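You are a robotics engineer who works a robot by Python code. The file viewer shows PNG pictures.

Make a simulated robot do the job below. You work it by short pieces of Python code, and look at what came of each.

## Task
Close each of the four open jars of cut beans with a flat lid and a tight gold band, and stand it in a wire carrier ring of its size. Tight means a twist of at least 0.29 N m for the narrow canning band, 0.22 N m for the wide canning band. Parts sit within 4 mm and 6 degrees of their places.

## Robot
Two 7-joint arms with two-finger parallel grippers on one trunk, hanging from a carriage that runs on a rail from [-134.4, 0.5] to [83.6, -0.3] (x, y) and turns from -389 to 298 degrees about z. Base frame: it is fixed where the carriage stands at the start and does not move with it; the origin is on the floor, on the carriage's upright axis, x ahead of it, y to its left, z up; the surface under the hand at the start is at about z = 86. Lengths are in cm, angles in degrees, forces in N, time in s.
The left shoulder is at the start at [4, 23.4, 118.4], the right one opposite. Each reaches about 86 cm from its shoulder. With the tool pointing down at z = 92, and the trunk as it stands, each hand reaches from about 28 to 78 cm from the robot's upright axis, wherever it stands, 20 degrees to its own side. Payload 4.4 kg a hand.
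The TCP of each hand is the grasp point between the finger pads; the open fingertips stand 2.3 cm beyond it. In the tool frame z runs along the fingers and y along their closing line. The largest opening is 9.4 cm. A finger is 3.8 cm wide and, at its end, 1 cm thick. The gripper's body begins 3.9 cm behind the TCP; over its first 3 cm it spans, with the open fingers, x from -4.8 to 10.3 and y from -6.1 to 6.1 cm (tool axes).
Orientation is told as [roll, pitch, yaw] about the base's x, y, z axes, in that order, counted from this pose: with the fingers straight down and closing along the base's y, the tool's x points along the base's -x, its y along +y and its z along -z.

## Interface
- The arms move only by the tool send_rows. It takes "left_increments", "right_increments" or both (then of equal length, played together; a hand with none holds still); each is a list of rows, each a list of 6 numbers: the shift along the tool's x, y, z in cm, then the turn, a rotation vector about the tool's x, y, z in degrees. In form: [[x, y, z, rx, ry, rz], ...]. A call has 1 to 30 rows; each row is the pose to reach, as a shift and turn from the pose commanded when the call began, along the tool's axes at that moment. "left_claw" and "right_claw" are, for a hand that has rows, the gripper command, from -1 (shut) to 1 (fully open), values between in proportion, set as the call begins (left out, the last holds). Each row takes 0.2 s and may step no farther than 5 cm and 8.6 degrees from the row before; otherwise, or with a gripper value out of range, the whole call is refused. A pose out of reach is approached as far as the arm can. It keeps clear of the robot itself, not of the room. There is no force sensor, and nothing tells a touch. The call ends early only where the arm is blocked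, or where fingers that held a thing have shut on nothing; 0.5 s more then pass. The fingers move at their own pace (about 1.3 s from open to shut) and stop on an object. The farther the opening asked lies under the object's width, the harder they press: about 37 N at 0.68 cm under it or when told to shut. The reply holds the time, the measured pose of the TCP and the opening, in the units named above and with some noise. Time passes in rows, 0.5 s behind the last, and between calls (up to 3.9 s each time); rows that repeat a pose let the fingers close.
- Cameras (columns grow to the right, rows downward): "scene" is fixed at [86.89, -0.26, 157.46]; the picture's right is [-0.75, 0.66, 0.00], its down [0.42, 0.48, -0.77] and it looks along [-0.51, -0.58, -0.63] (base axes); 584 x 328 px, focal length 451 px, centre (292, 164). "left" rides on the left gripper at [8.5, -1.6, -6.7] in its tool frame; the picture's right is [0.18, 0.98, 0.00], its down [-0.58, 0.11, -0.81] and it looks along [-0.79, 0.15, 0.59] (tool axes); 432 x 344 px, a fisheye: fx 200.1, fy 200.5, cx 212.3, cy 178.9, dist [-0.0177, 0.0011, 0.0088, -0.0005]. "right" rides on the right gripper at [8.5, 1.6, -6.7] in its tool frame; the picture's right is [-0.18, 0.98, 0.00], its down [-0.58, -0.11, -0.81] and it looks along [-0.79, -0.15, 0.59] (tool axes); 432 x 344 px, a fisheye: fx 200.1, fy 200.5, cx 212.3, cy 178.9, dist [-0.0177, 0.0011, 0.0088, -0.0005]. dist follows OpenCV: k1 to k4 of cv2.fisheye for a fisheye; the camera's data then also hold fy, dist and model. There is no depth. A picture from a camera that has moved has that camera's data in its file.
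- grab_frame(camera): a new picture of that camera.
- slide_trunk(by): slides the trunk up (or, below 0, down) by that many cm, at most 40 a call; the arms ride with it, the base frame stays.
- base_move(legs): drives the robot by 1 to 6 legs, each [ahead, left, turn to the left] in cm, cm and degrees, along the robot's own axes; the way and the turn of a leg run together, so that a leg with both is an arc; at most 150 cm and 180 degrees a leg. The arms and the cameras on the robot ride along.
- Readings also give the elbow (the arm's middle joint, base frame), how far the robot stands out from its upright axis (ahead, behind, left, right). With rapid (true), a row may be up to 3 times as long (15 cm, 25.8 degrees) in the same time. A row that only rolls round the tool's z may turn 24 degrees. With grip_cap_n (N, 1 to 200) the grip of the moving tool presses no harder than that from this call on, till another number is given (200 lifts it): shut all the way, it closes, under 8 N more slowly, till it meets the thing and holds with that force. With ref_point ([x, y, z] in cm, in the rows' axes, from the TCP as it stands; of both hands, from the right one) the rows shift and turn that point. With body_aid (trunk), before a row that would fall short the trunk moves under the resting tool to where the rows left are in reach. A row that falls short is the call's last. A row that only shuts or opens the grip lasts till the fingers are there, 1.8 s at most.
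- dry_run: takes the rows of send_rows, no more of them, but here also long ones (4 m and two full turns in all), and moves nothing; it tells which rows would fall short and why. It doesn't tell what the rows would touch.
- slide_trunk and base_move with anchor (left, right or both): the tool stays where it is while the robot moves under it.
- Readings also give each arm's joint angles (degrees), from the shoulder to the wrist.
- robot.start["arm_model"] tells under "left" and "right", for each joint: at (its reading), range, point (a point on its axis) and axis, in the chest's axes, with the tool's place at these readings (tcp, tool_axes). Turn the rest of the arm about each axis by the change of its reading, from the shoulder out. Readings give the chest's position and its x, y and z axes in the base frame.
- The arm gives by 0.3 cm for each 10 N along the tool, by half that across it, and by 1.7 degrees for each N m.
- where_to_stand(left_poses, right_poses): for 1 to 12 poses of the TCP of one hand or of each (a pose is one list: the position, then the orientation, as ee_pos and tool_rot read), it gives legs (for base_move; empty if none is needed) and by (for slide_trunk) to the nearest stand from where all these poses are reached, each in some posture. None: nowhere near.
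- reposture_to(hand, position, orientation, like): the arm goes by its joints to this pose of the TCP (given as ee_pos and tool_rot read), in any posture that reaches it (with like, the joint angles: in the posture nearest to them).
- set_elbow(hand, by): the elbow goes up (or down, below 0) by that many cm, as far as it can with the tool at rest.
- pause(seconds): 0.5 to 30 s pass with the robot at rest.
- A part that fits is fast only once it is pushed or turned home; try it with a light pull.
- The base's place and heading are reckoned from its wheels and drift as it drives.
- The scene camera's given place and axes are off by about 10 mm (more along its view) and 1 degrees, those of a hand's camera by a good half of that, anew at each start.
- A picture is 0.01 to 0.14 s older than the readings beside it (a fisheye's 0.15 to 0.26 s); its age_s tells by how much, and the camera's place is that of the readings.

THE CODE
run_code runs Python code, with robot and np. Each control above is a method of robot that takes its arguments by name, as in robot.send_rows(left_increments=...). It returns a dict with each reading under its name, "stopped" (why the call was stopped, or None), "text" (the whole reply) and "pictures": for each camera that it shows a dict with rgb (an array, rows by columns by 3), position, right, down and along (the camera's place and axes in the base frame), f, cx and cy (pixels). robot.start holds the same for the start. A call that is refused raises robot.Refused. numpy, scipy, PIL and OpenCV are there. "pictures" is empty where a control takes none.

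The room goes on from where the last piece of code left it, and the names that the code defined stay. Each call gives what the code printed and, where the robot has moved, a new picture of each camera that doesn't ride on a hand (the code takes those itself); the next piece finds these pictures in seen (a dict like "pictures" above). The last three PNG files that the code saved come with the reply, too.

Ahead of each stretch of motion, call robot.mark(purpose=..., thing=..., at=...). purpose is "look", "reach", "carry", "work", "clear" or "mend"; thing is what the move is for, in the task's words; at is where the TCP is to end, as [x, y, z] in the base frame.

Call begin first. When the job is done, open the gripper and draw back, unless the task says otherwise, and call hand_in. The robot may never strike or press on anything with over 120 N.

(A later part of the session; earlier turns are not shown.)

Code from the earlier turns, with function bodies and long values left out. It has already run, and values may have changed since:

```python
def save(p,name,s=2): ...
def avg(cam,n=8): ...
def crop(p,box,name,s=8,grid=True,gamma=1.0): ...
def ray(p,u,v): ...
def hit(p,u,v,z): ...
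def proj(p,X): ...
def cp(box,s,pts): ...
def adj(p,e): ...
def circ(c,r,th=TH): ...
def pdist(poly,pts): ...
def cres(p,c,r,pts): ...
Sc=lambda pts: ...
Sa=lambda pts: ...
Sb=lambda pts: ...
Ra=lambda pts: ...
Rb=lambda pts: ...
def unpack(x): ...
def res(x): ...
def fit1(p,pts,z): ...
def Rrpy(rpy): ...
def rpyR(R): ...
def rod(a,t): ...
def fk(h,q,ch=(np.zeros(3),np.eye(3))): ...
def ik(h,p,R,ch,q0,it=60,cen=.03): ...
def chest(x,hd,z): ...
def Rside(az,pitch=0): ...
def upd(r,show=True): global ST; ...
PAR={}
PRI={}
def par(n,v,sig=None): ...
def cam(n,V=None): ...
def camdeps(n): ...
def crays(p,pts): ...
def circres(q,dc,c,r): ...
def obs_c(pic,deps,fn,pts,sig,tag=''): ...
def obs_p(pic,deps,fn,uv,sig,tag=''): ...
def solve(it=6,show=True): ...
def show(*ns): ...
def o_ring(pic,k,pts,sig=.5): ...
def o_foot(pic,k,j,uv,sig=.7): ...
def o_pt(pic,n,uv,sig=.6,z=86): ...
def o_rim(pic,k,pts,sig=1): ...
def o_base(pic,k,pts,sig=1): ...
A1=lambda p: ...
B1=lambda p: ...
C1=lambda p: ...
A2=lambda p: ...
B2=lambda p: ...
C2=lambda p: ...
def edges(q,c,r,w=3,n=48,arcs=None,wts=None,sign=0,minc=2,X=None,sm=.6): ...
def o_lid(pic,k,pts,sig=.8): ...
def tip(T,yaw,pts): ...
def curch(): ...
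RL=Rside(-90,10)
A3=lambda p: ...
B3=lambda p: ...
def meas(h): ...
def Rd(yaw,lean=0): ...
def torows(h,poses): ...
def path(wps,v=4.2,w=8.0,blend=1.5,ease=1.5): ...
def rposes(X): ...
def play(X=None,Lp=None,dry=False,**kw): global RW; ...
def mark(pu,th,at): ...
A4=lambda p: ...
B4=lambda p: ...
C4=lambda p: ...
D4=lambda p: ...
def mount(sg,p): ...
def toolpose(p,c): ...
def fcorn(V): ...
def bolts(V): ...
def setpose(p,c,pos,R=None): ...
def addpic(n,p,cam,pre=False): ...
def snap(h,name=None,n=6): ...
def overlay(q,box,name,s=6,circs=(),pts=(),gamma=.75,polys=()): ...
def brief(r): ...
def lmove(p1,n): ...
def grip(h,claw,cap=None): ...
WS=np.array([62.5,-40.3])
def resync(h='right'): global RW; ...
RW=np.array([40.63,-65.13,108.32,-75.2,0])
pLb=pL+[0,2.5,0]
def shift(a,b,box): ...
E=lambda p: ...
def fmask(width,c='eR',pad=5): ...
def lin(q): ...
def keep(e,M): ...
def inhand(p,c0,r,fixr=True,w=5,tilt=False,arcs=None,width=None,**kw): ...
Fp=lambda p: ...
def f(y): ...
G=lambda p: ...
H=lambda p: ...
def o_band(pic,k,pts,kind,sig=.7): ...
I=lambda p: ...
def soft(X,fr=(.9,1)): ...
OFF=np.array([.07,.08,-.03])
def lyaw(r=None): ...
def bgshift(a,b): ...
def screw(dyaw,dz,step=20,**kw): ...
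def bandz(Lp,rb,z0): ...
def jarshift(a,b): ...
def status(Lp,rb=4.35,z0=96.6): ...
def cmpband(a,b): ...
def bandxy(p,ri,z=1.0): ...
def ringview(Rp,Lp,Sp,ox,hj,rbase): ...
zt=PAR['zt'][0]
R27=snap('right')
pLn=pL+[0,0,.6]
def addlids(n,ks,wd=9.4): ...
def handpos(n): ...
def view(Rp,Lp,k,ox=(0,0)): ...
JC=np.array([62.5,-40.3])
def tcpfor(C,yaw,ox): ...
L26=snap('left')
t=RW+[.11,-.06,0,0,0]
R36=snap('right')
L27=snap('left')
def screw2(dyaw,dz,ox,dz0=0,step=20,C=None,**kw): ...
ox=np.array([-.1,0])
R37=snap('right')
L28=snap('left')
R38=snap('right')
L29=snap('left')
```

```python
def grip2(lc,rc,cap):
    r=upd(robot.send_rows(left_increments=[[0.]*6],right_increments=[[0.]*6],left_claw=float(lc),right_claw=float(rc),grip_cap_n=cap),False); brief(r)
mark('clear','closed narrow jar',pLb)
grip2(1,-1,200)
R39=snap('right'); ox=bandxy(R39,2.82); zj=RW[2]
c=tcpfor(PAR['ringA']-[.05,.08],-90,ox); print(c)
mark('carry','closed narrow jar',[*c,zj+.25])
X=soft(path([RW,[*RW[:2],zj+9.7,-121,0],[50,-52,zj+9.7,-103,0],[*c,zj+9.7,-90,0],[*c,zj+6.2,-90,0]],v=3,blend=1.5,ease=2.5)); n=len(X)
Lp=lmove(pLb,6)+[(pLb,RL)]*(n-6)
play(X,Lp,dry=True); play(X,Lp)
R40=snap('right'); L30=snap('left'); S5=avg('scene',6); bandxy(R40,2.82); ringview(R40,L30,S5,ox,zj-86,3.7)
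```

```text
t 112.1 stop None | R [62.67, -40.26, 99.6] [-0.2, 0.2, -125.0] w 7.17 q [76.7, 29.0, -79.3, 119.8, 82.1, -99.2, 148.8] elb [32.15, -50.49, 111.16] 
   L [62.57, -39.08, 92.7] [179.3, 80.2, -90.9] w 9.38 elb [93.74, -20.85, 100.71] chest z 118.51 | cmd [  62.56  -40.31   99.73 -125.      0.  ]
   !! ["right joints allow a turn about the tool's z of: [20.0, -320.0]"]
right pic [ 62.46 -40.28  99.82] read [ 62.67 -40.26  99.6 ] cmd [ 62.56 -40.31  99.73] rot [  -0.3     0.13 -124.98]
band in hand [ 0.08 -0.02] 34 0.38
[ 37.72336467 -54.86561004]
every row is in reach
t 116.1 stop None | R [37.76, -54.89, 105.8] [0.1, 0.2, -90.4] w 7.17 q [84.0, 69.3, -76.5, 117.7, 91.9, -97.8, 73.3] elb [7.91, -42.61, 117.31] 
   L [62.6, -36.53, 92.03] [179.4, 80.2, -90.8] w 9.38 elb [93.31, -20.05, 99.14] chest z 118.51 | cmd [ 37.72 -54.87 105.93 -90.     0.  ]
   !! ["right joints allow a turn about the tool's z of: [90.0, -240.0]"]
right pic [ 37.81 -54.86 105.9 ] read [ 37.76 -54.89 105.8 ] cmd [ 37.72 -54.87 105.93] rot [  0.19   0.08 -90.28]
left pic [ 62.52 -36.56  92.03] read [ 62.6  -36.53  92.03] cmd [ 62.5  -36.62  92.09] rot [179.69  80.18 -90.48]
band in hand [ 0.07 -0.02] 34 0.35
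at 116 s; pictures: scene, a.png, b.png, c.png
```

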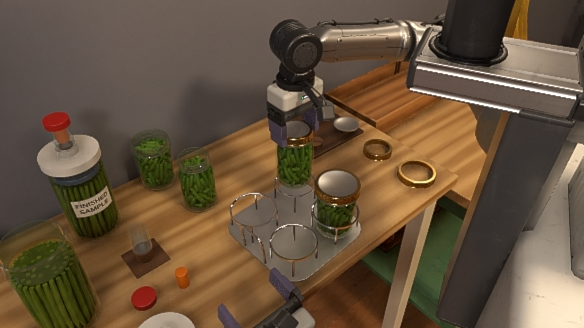

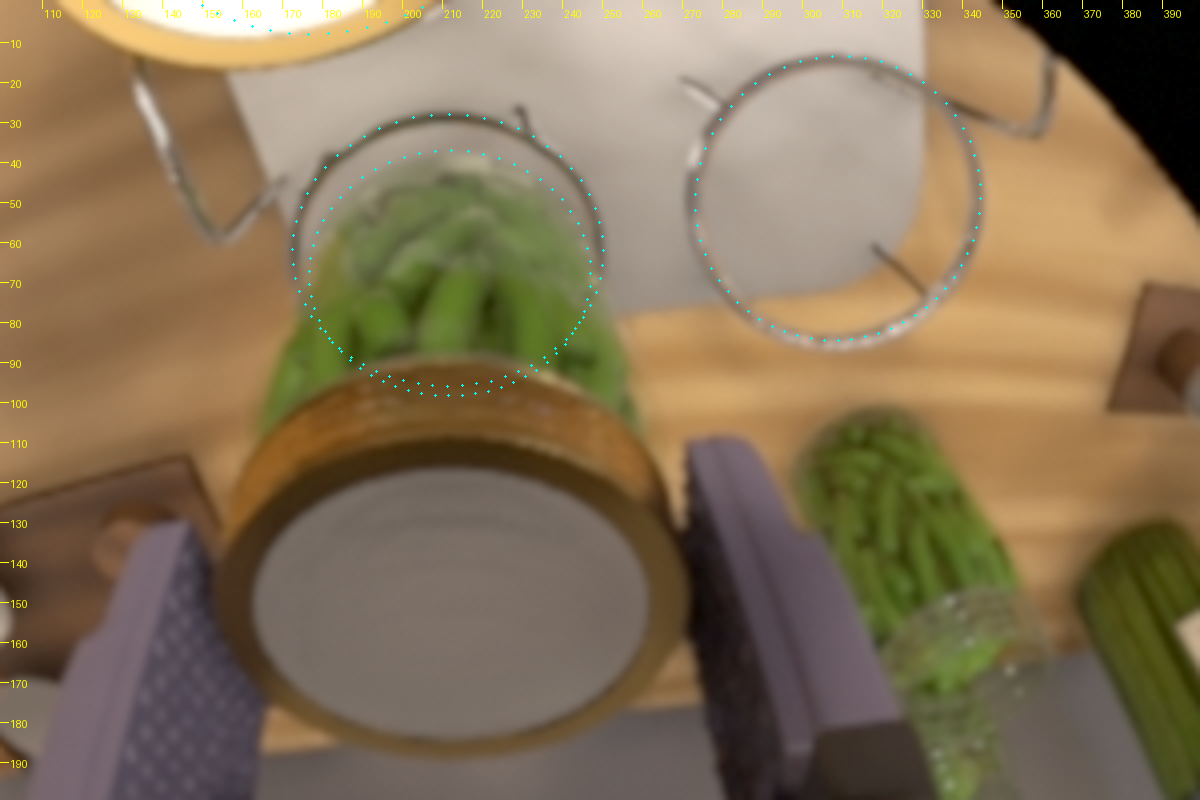

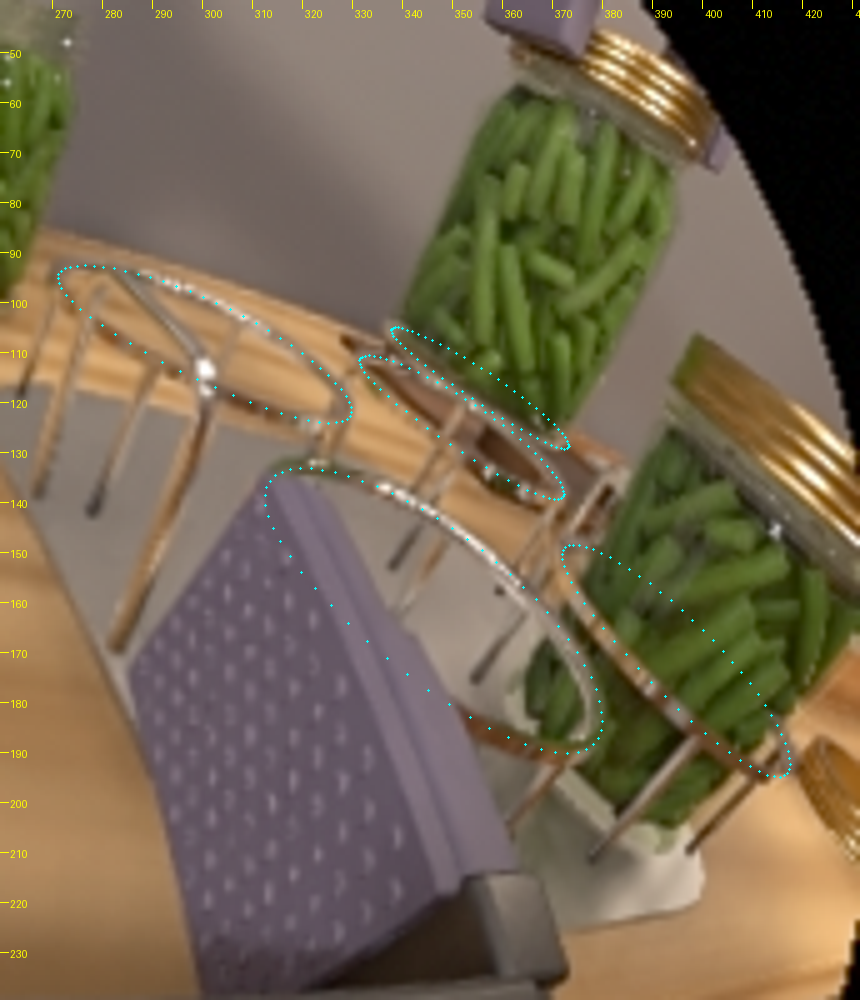

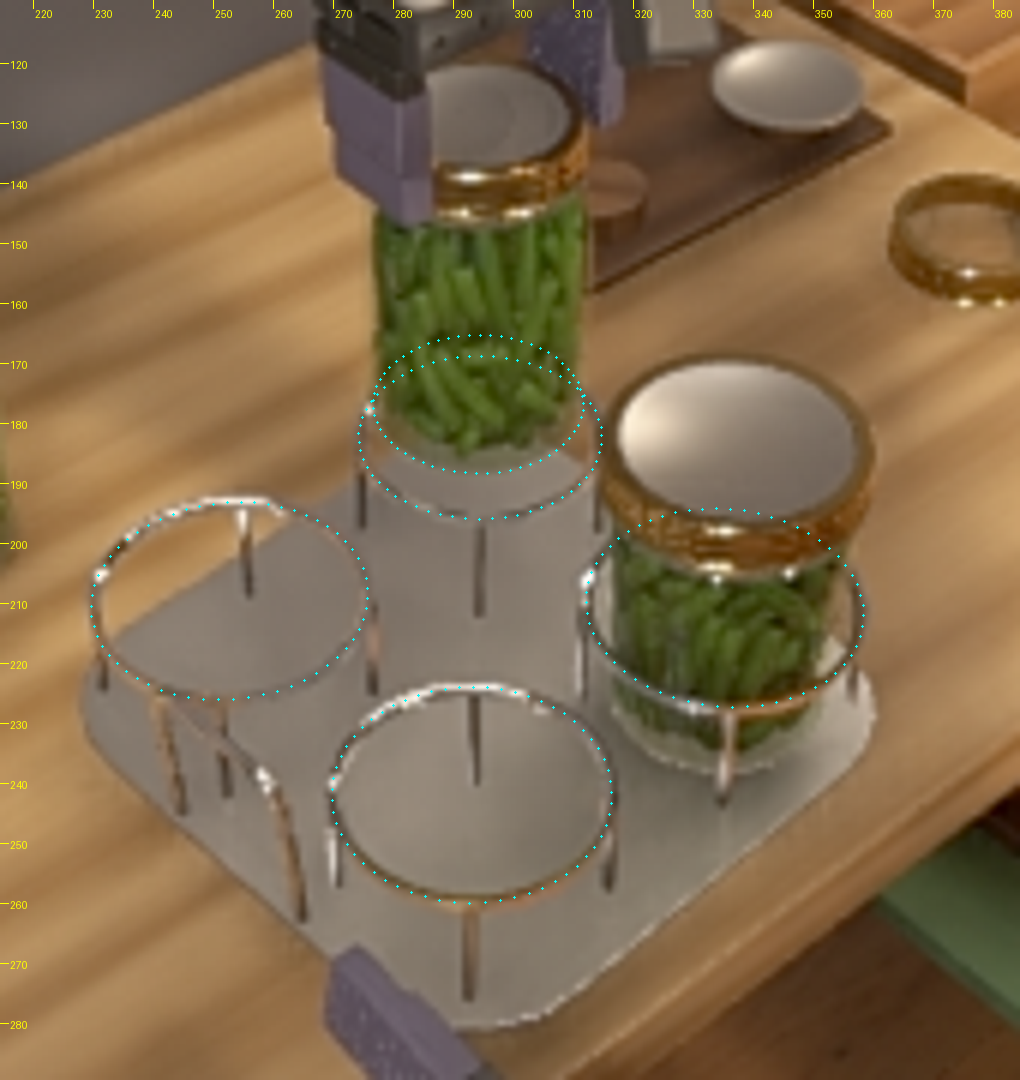

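```python
t=RW+[-.02,.04,0,0,0]; t[2]=zj+.2
play(np.array([t+[0,0,dz,0,0] for dz in (5.3,4.1,2.7,1.5,.7,.25,.05,0)]))
R41=snap('right'); L31=snap('left'); S6=avg('scene',6); bandxy(R41,2.82); ringview(R41,L31,S6,ox,zj-86,3.7)
```

```text
t 117.9 stop None | R [37.75, -54.7, 100.02] [0.1, 0.1, -90.4] w 7.17 q [77.7, 69.7, -78.9, 118.0, 86.1, -91.5, 73.0] elb [7.48, -42.06, 115.78] 
   L [62.6, -36.57, 92.04] [179.4, 80.2, -90.8] w 9.38 elb [93.31, -20.05, 99.14] chest z 118.54 | cmd [ 37.7  -54.83  99.93 -90.     0.  ]
   !! ["right joints allow a turn about the tool's z of: [100.0, -240.0]"]
right pic [ 37.79 -54.71 100.04] read [ 37.75 -54.7  100.02] cmd [ 37.7  -54.83  99.93] rot [  0.19   0.04 -90.21]
left pic [ 62.52 -36.6   92.04] read [ 62.6  -36.57  92.04] cmd [ 62.5  -36.62  92.09] rot [179.69  80.16 -90.48]
band in hand [ 0.06 -0.02] 34 0.39
at 118 s; pictures: scene, a.png, b.png, c.png
```

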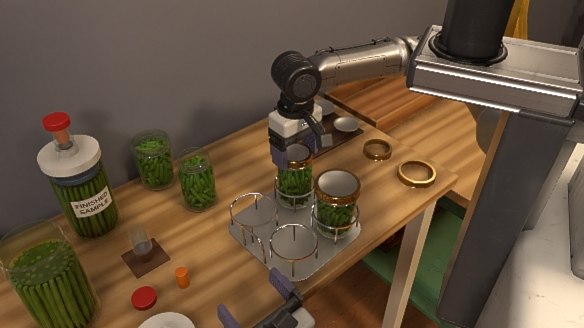

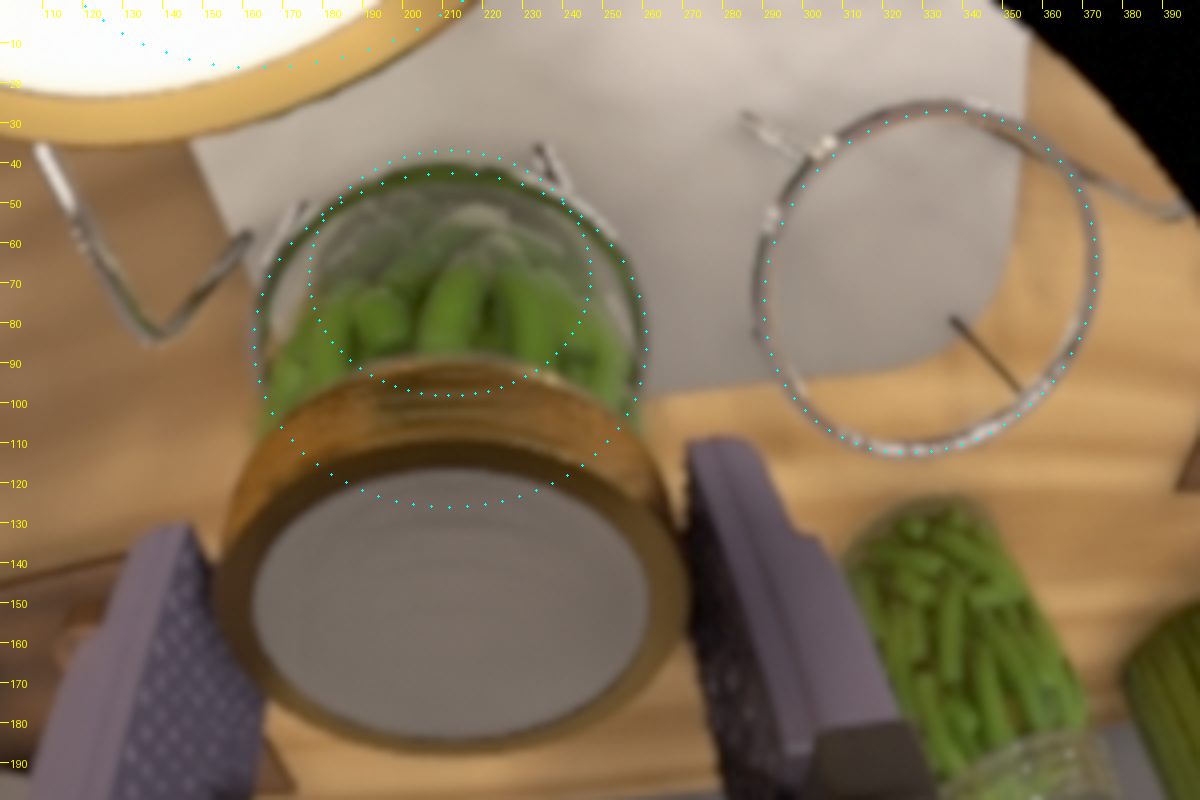

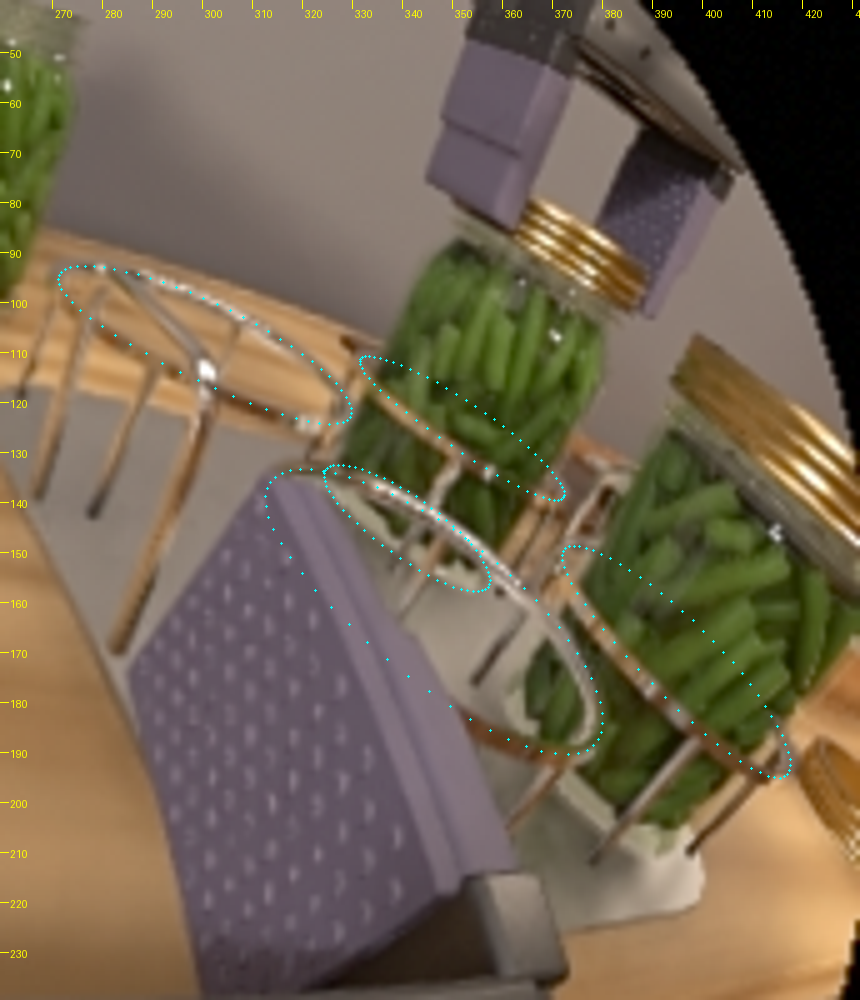

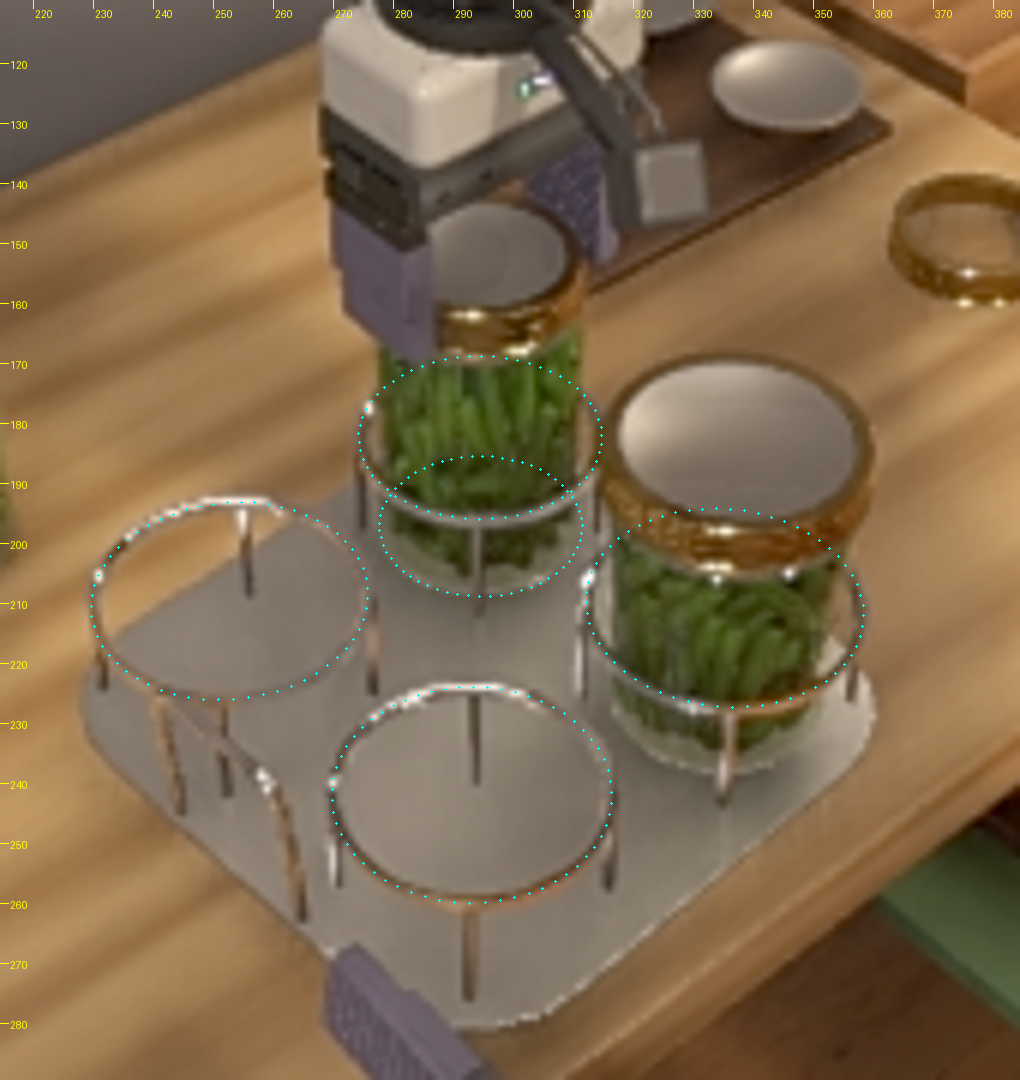

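```python
mark('clear','closed narrow jar',[*RW[:2],106])
grip('right',1)
jj=PAR['jar2']+[0,-.05]; j=jj-OFF[:2]
mark('reach','open narrow jar of cut beans',[*j,95.7])
X=soft(path([RW,[*RW[:2],105.5,-88,0],[*j,105.5,-65,0],[*j,103.3,-65,0]],blend=1.5,ease=2)); play(X,dry=True); play(X)
R42=snap('right'); q=adj(R42,PAR['eR'])
overlay(q,(120,10,310,220),'a.png',6,[([*jj,98.48],3.18),([*jj,zt+.4],3.69),([*PAR['jar1'],97.62],4.03)])
```

```text
t 118.9 stop None | R [37.78, -54.78, 99.95] [0.0, -0.1, -90.1] w 9.35 q [77.5, 69.7, -79.0, 118.1, 85.8, -91.3, 72.8] elb [8.0, -42.29, 115.69] 
   L [62.58, -36.58, 92.04] [179.4, 80.2, -90.8] w 9.38 elb [93.31, -20.05, 99.14] chest z 118.52 | cmd [ 37.7  -54.83  99.93 -90.     0.  ]
   !! ["right joints allow a turn about the tool's z of: [100.0, -240.0]"]
every row is in reach
t 121.2 stop None | R [53.89, -68.02, 103.26] [-0.1, -0.1, -65.1] w 9.35 q [85.0, 38.3, -79.4, 77.6, 84.4, -96.5, 38.5] elb [26.19, -50.9, 116.19] 
   L [62.47, -36.68, 92.14] [179.4, 80.2, -90.8] w 9.38 elb [93.63, -20.34, 99.46] chest z 118.27 | cmd [ 53.63 -68.05 103.3  -65.     0.  ]
   !! ["right joints allow a turn about the tool's z of: [130.0, -210.0]"]
right pic [ 53.59 -68.06 103.2 ] read [ 53.89 -68.02 103.26] cmd [ 53.63 -68.05 103.3 ] rot [ -0.18  -0.06 -64.95]
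at 121 s; pictures: scene, a.png
```

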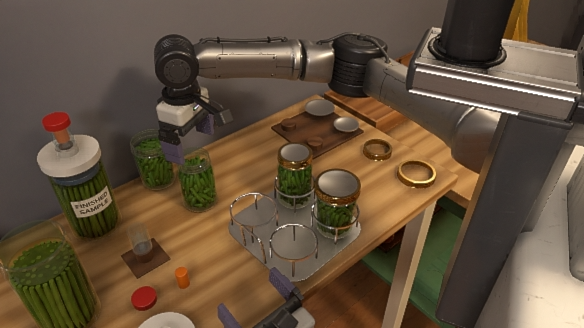

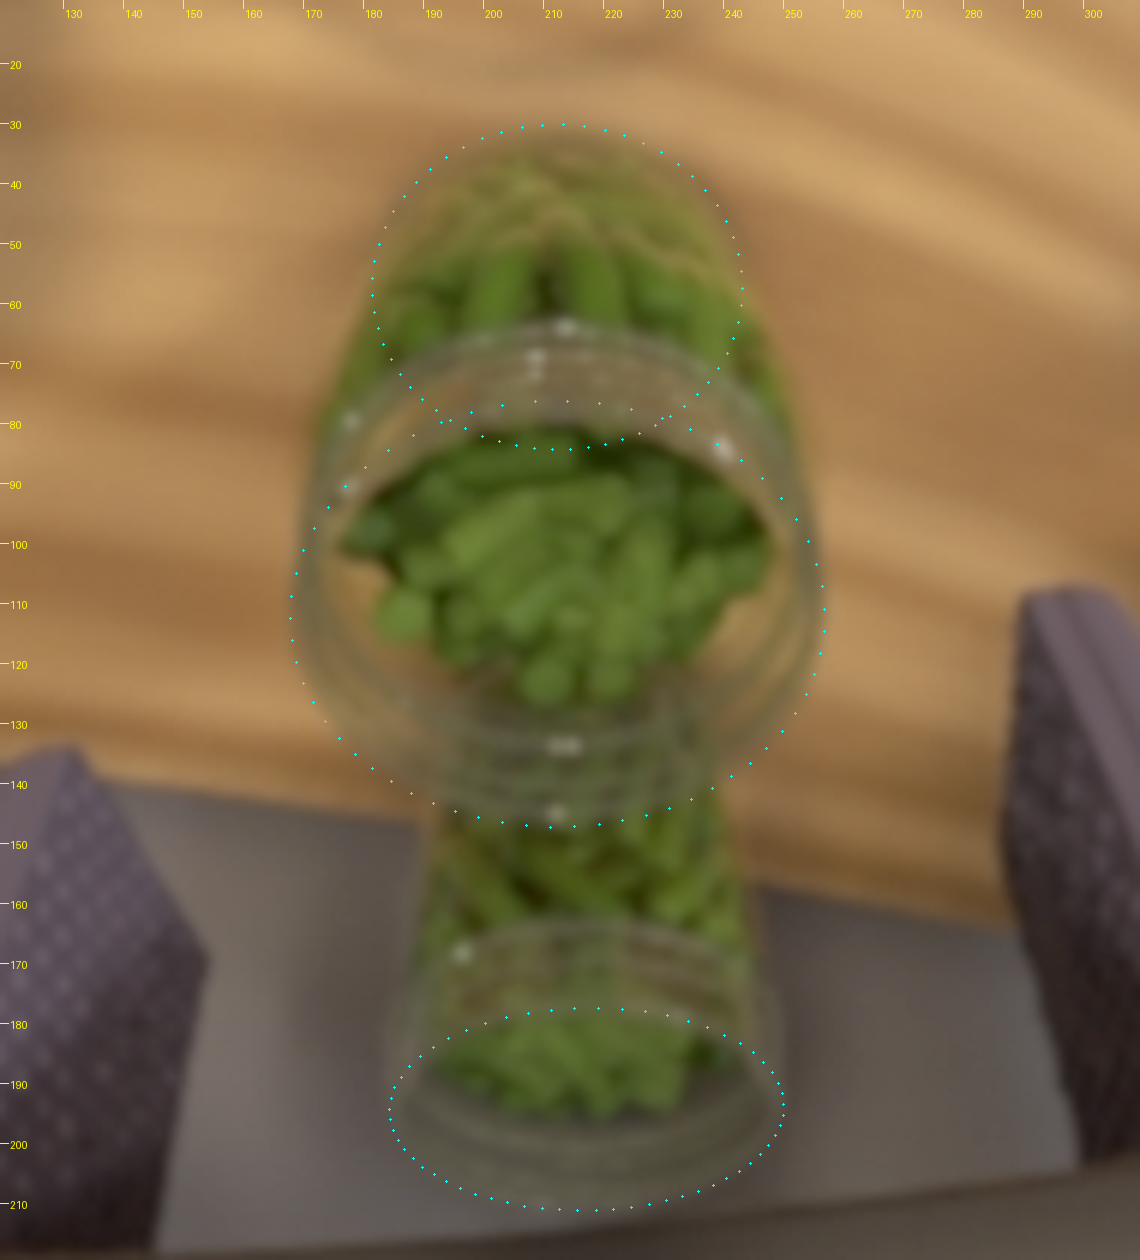

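```python
play(path([RW,[*j,95.68,-65,0]],v=2.5))
grip('right',-1,200)
R43=snap('right')
overlay(adj(R43,PAR['eR']),(100,20,330,230),'a.png',4,[([*jj,98.48],3.18),([*jj,zt+.4],3.69)])
print(shift(R27,R43,(165,130,260,185)))
```

```text
t 122.7 stop None | R [53.5, -68.03, 95.62] [-0.2, -0.1, -65.1] w 9.35 q [78.9, 38.1, -82.1, 76.6, 81.1, -89.0, 37.9] elb [26.32, -50.02, 112.73] 
   L [62.47, -36.68, 92.14] [179.4, 80.2, -90.8] w 9.38 elb [93.96, -20.42, 99.15] chest z 118.49 | cmd [ 53.63 -68.05  95.68 -65.     0.  ]
   !! ["right joints allow a turn about the tool's z of: [130.0, -210.0]"]
t 124.0 stop None | R [53.53, -68.0, 95.6] [-0.2, -0.1, -65.1] w 7.53 q [78.9, 38.0, -82.1, 76.7, 81.1, -89.0, 37.9] elb [26.32, -50.02, 112.73] 
   L [62.47, -36.67, 92.14] [179.4, 80.2, -90.8] w 9.38 elb [93.96, -20.42, 99.15] chest z 118.49 | cmd [ 53.63 -68.05  95.68 -65.     0.  ]
   !! ["right joints allow a turn about the tool's z of: [130.0, -210.0]"]
right pic [ 53.51 -67.94  95.65] read [ 53.53 -68.    95.6 ] cmd [ 53.63 -68.05  95.68] rot [ -0.18  -0.15 -64.95]
(array([-2.16, -0.11], dtype=float32), 0.235)
at 124 s; pictures: scene, a.png
```

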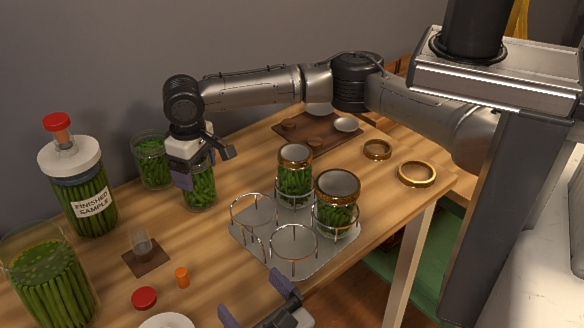

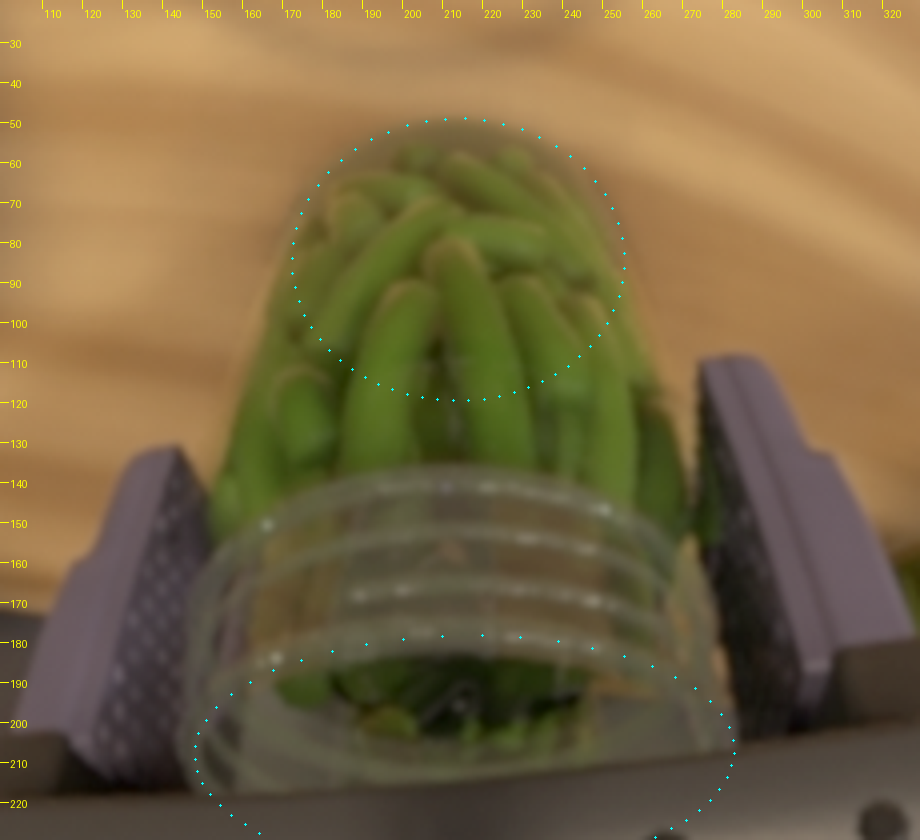

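```python
W0=WS-OFF[:2]
mark('carry','open narrow jar of cut beans',[*WS,95.6])
X=soft(path([RW,[*j,99,-64,0],[j[0]+1,j[1]+3,105,-54,0],[*W0,105,0,0],[*W0,95.6,0,0]],v=3.2,blend=2,ease=2.5)); print(len(X)); play(X,dry=True); play(X)
R44=snap('right'); L32=snap('left')
overlay(adj(R44,PAR['eR']),(100,20,330,230),'a.png',4,[([*WS,98.46],3.18),([*WS,zt+.4],3.69)])
overlay(adj(L32,PAR['eL']),(40,0,400,260),'b.png',3,[([*WS,98.46],3.18),([*WS,zt+.4],3.69)])
```

```text
17
every row is in reach
t 127.6 stop None | R [62.57, -40.39, 95.58] [0.2, -0.1, 0.0] w 7.53 q [77.5, 30.0, -87.1, 119.1, 78.9, -92.1, 23.4] elb [31.09, -50.7, 111.23] 
   L [62.47, -36.63, 92.13] [179.4, 80.2, -90.8] w 9.38 elb [93.49, -20.32, 99.86] chest z 118.41 | cmd [ 62.43 -40.38  95.6    0.     0.  ]
   !! ["right joints allow a turn about the tool's z of: [150.0, -190.0]"]
right pic [ 62.33 -40.24  95.64] read [ 62.57 -40.39  95.58] cmd [ 62.43 -40.38  95.6 ] rot [ 0.19 -0.15  0.12]
left pic [ 62.5  -36.57  92.04] read [ 62.47 -36.63  92.13] cmd [ 62.5  -36.62  92.09] rot [179.62  80.17 -90.55]
at 128 s; pictures: scene, a.png, b.png
```

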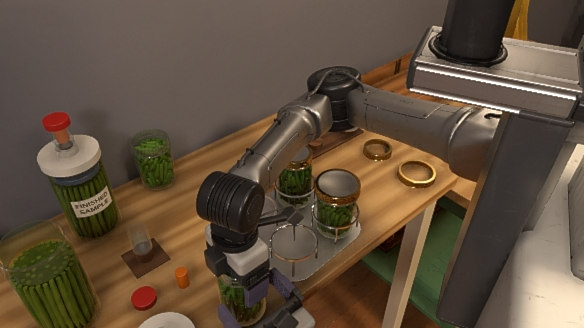

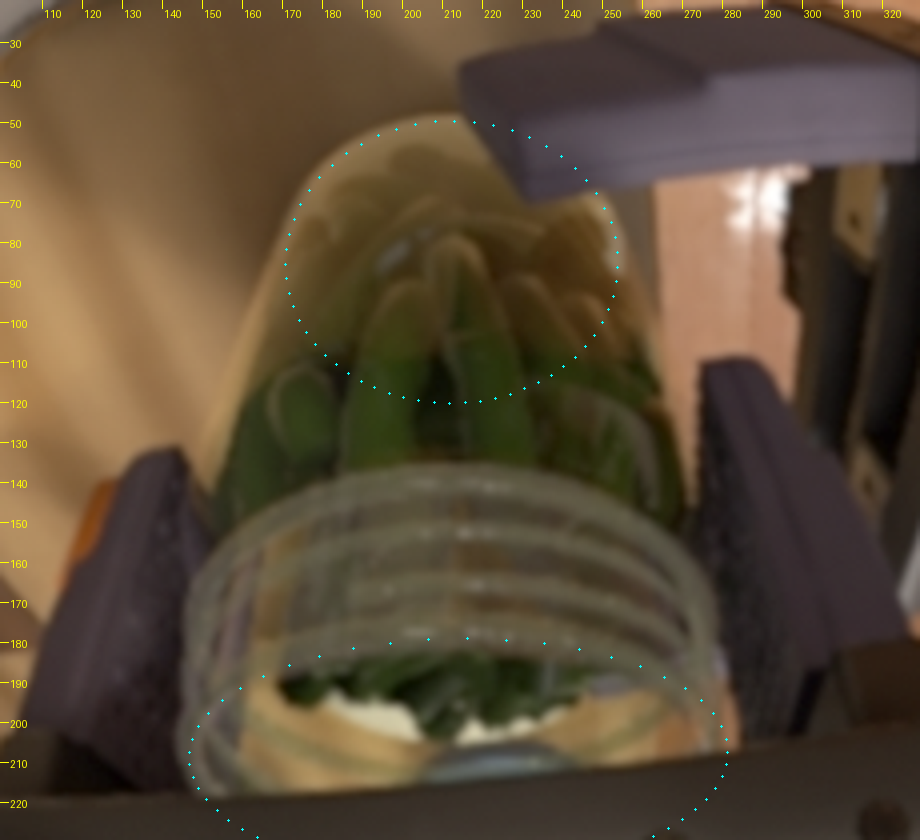

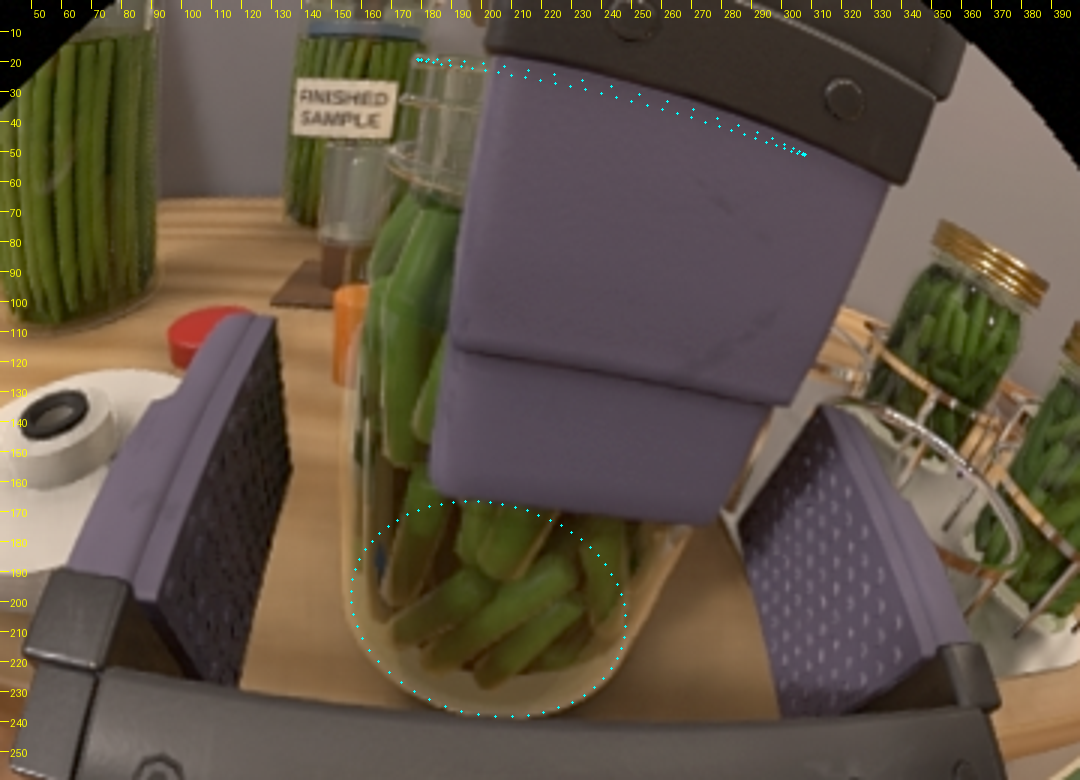

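```python
mark('clear','open narrow jar of cut beans',[*WS,105])
grip('right',1)
l=PAR['lidN2']-[.02,.04]
mark('reach','narrow flat lid',[*l,90.3])
X=soft(path([RW,[*RW[:2],101,0,0],[*RW[:2],105.8,-4,0],[24,-58.5,105.8,-62,0],[*l,99,-87,0],[*l,93.5,-90,0]],blend=2,ease=2)); n=len(X); print(n)
Lp=[(pLb,RL)]*3+lmove(pLn,6)+[(pLn,RL)]*(n-9)
play(X,Lp,dry=True); play(X,Lp)
R45=snap('right','R45'); PRI['nR45']=(np.zeros(6),np.array([.1]*3+[.08]*3))
es=addlids('R45',['N2','W2']); solve(3); show('zl','rlN','lidN2','lidW2','nR45'); print(handpos('R45').round(2))
overlay(cam('R45'),(60,0,390,220),'a.png',4,[([*PAR['lid'+k],PAR['zl'][0]],PAR['rl'+k[0]][0]) for k in ['N2','W2']]+[([*PAR['bandN1'],87.6],2.82)],es)
```

```text
t 128.4 stop None | R [62.59, -40.28, 95.5] [0.1, -0.1, 0.0] w 9.43 q [77.4, 29.9, -87.2, 119.1, 78.8, -92.0, 23.4] elb [31.71, -50.7, 110.84] 
   L [62.47, -36.67, 92.12] [179.4, 80.2, -90.8] w 9.38 elb [93.49, -20.32, 99.86] chest z 118.41 | cmd [ 62.43 -40.38  95.6    0.     0.  ]
   !! ["right joints allow a turn about the tool's z of: [150.0, -190.0]"]
21
every row is in reach
t 133.0 stop None | R [10.98, -64.75, 93.47] [0.1, -0.1, -90.2] w 9.43 q [64.8, 85.1, -77.3, 84.7, 89.2, -77.4, 24.3] elb [0.86, -34.52, 116.71] 
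   L [62.54, -39.15, 92.69] [179.4, 80.2, -90.8] w 9.38 elb [93.52, -20.88, 100.71] chest z 118.86 | cmd [ 10.98 -64.87  93.5  -90.     0.  ]
   !! ["right joints allow a turn about the tool's z of: [140.0, -190.0]"]
right pic [ 11.   -64.86  93.41] read [ 10.98 -64.75  93.47] cmd [ 10.98 -64.87  93.5 ] rot [  0.2    0.03 -90.16]
rms 0.81 step 0.009
  bad R10 lidW2 [ 0.3  0.5  0.4  0.4  0.4  0.5  0.3  0.2 -0.  -0.1 -0.3 -0.4 -0.3  1. ]
zl [88.67] +- [0.06]
rlN [3.31] +- [0.01]
lidN2 [ 10.98 -64.83] +- [0.05 0.05]
lidW2 [ 10.56 -75.15] +- [0.05 0.06]
nR45 [ 0.1   0.09 -0.03  0.01  0.03 -0.01] +- [0.05 0.04 0.05 0.08 0.08 0.08]
[ 11.08 -64.87  93.55]
at 133 s; pictures: scene, a.png
```

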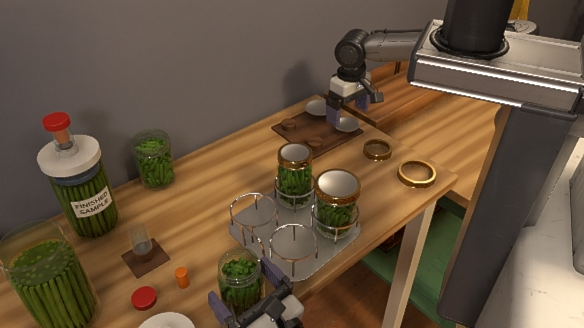

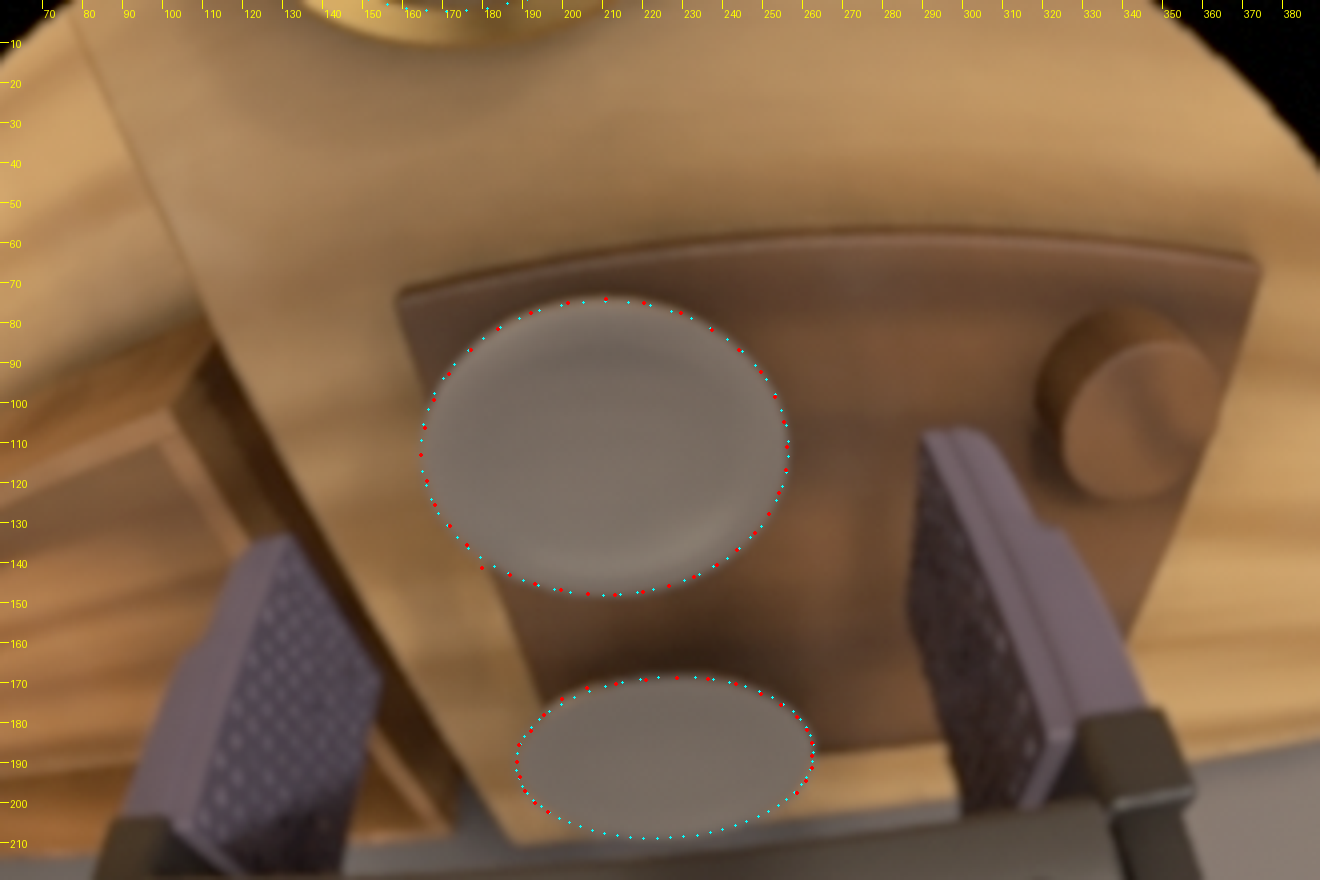

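```python
hp=handpos('R45'); l=RW[:2]+.8*(PAR['lidN2']-hp[:2]); print(l)
X=path([RW,[*l,90.3,-90,0]],v=1.2)
play(X,[(pLn,RL)]*len(X),left_claw=-1.0,right_claw=0.65)
grip('right',-1,15)
R46=snap('right'); L33=snap('left')
x,q,e,C=inhand(R46,[0,0,1.5],3.31)
overlay(q,(110,60,330,220),'a.png',4,pts=[e],polys=[C])
overlay(adj(L33,PAR['eL']),(120,0,370,170),'b.png',6,[([*WS,98.5],3.18)])
```

```text
[ 10.89604172 -64.83899927]
t 134.4 stop None | R [10.97, -64.71, 90.3] [0.1, -0.1, -90.2] w 7.81 q [61.7, 83.8, -78.7, 83.0, 89.2, -72.9, 24.0] elb [1.23, -34.65, 116.22] 
   L [62.56, -39.17, 92.69] [179.3, 80.2, -90.9] w 7.62 elb [93.52, -20.88, 100.71] chest z 118.86 | cmd [ 10.9  -64.84  90.3  -90.     0.  ]
   !! ["right joints allow a turn about the tool's z of: [140.0, -190.0]"]
t 135.6 stop None | R [10.97, -64.71, 90.3] [0.1, -0.1, -90.2] w 6.5 q [61.7, 83.8, -78.7, 83.0, 89.2, -72.9, 24.0] elb [1.23, -34.65, 116.22] 
   L [62.56, -39.17, 92.69] [179.3, 80.2, -90.9] w 7.62 elb [93.52, -20.88, 100.71] chest z 118.86 | cmd [ 10.9  -64.84  90.3  -90.     0.  ]
   !! ["right joints allow a turn about the tool's z of: [140.0, -190.0]"]
right pic [ 10.78 -64.84  90.16] read [ 10.97 -64.71  90.3 ] cmd [ 10.9  -64.84  90.3 ] rot [  0.13  -0.01 -90.28]
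left pic [ 62.58 -39.12  92.77] read [ 62.56 -39.17  92.69] cmd [ 62.5  -39.12  92.69] rot [-179.98   80.12  -90.07]
in hand [ 0.057  0.018  1.483  3.31  -0.   ] n 50 med res 0.29
at 136 s; pictures: scene, a.png, b.png
```

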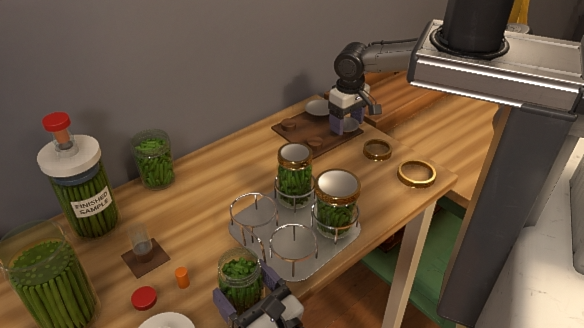

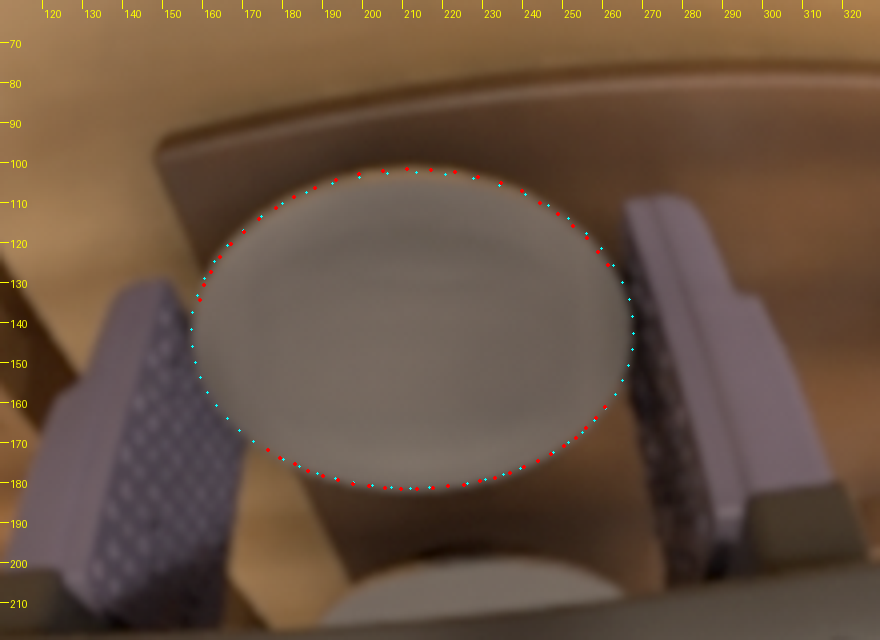

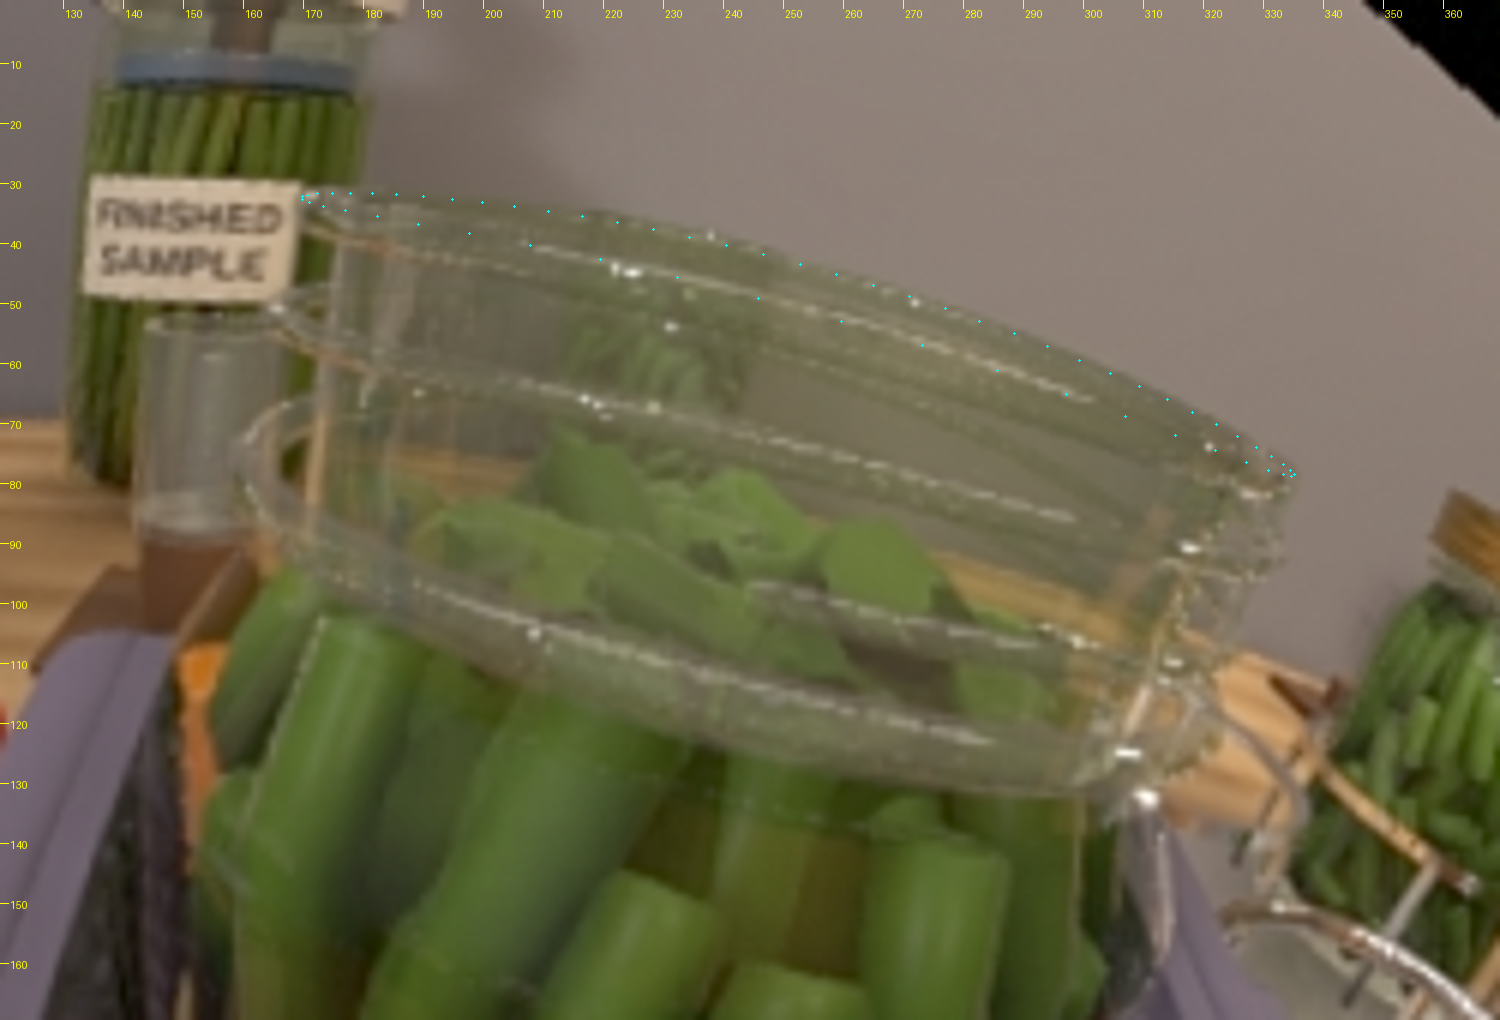

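```python
JC=np.array([62.5,-40.28]); W0=np.array([62.41,-40.34])
mark('carry','narrow flat lid',[*JC,100.1])
X=soft(path([RW,[*RW[:2],95,-90,0],[23,-59.2,105.8,-90,0],[*W0,105.5,-90,0],[*W0,101.1,-90,0]],blend=2,ease=2)); play(X,dry=True); play(X)
R47=snap('right'); L34=snap('left')
x,q,e,C=inhand(R47,[0.1,0,1.45],3.31)
T=R47['T']; overlay(adj(L34,PAR['eL']),(120,0,390,130),'b.png',6,[([*JC,98.5],3.18),([*JC,T[0][2]-1.6],3.28)]); overlay(adj(R47,PAR['eR']),(130,40,300,200),'a.png',6,[([*JC,98.5],3.18),([*JC,T[0][2]-1.5],3.31)])
```

```text
every row is in reach
t 140.0 stop None | R [62.53, -40.35, 101.15] [0.2, -0.1, -90.2] w 6.5 q [80.0, 29.6, -81.3, 120.3, 84.2, -97.4, 114.6] elb [31.77, -51.03, 113.39] 
   L [62.56, -39.17, 92.69] [179.3, 80.2, -90.9] w 7.62 elb [93.52, -20.88, 100.71] chest z 118.81 | cmd [ 62.41 -40.34 101.1  -90.     0.  ]
   !! ["right joints allow a turn about the tool's z of: [60.0, -280.0]"]
right pic [ 62.4  -40.29 101.02] read [ 62.53 -40.35 101.15] cmd [ 62.41 -40.34 101.1 ] rot [  0.16   0.   -90.24]
left pic [ 62.58 -39.12  92.76] read [ 62.56 -39.17  92.69] cmd [ 62.5  -39.12  92.69] rot [-179.98   80.1   -90.07]
in hand [0.022 0.042 1.467 3.31  0.   ] n 47 med res 0.35
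at 140 s; pictures: scene, b.png, a.png
```

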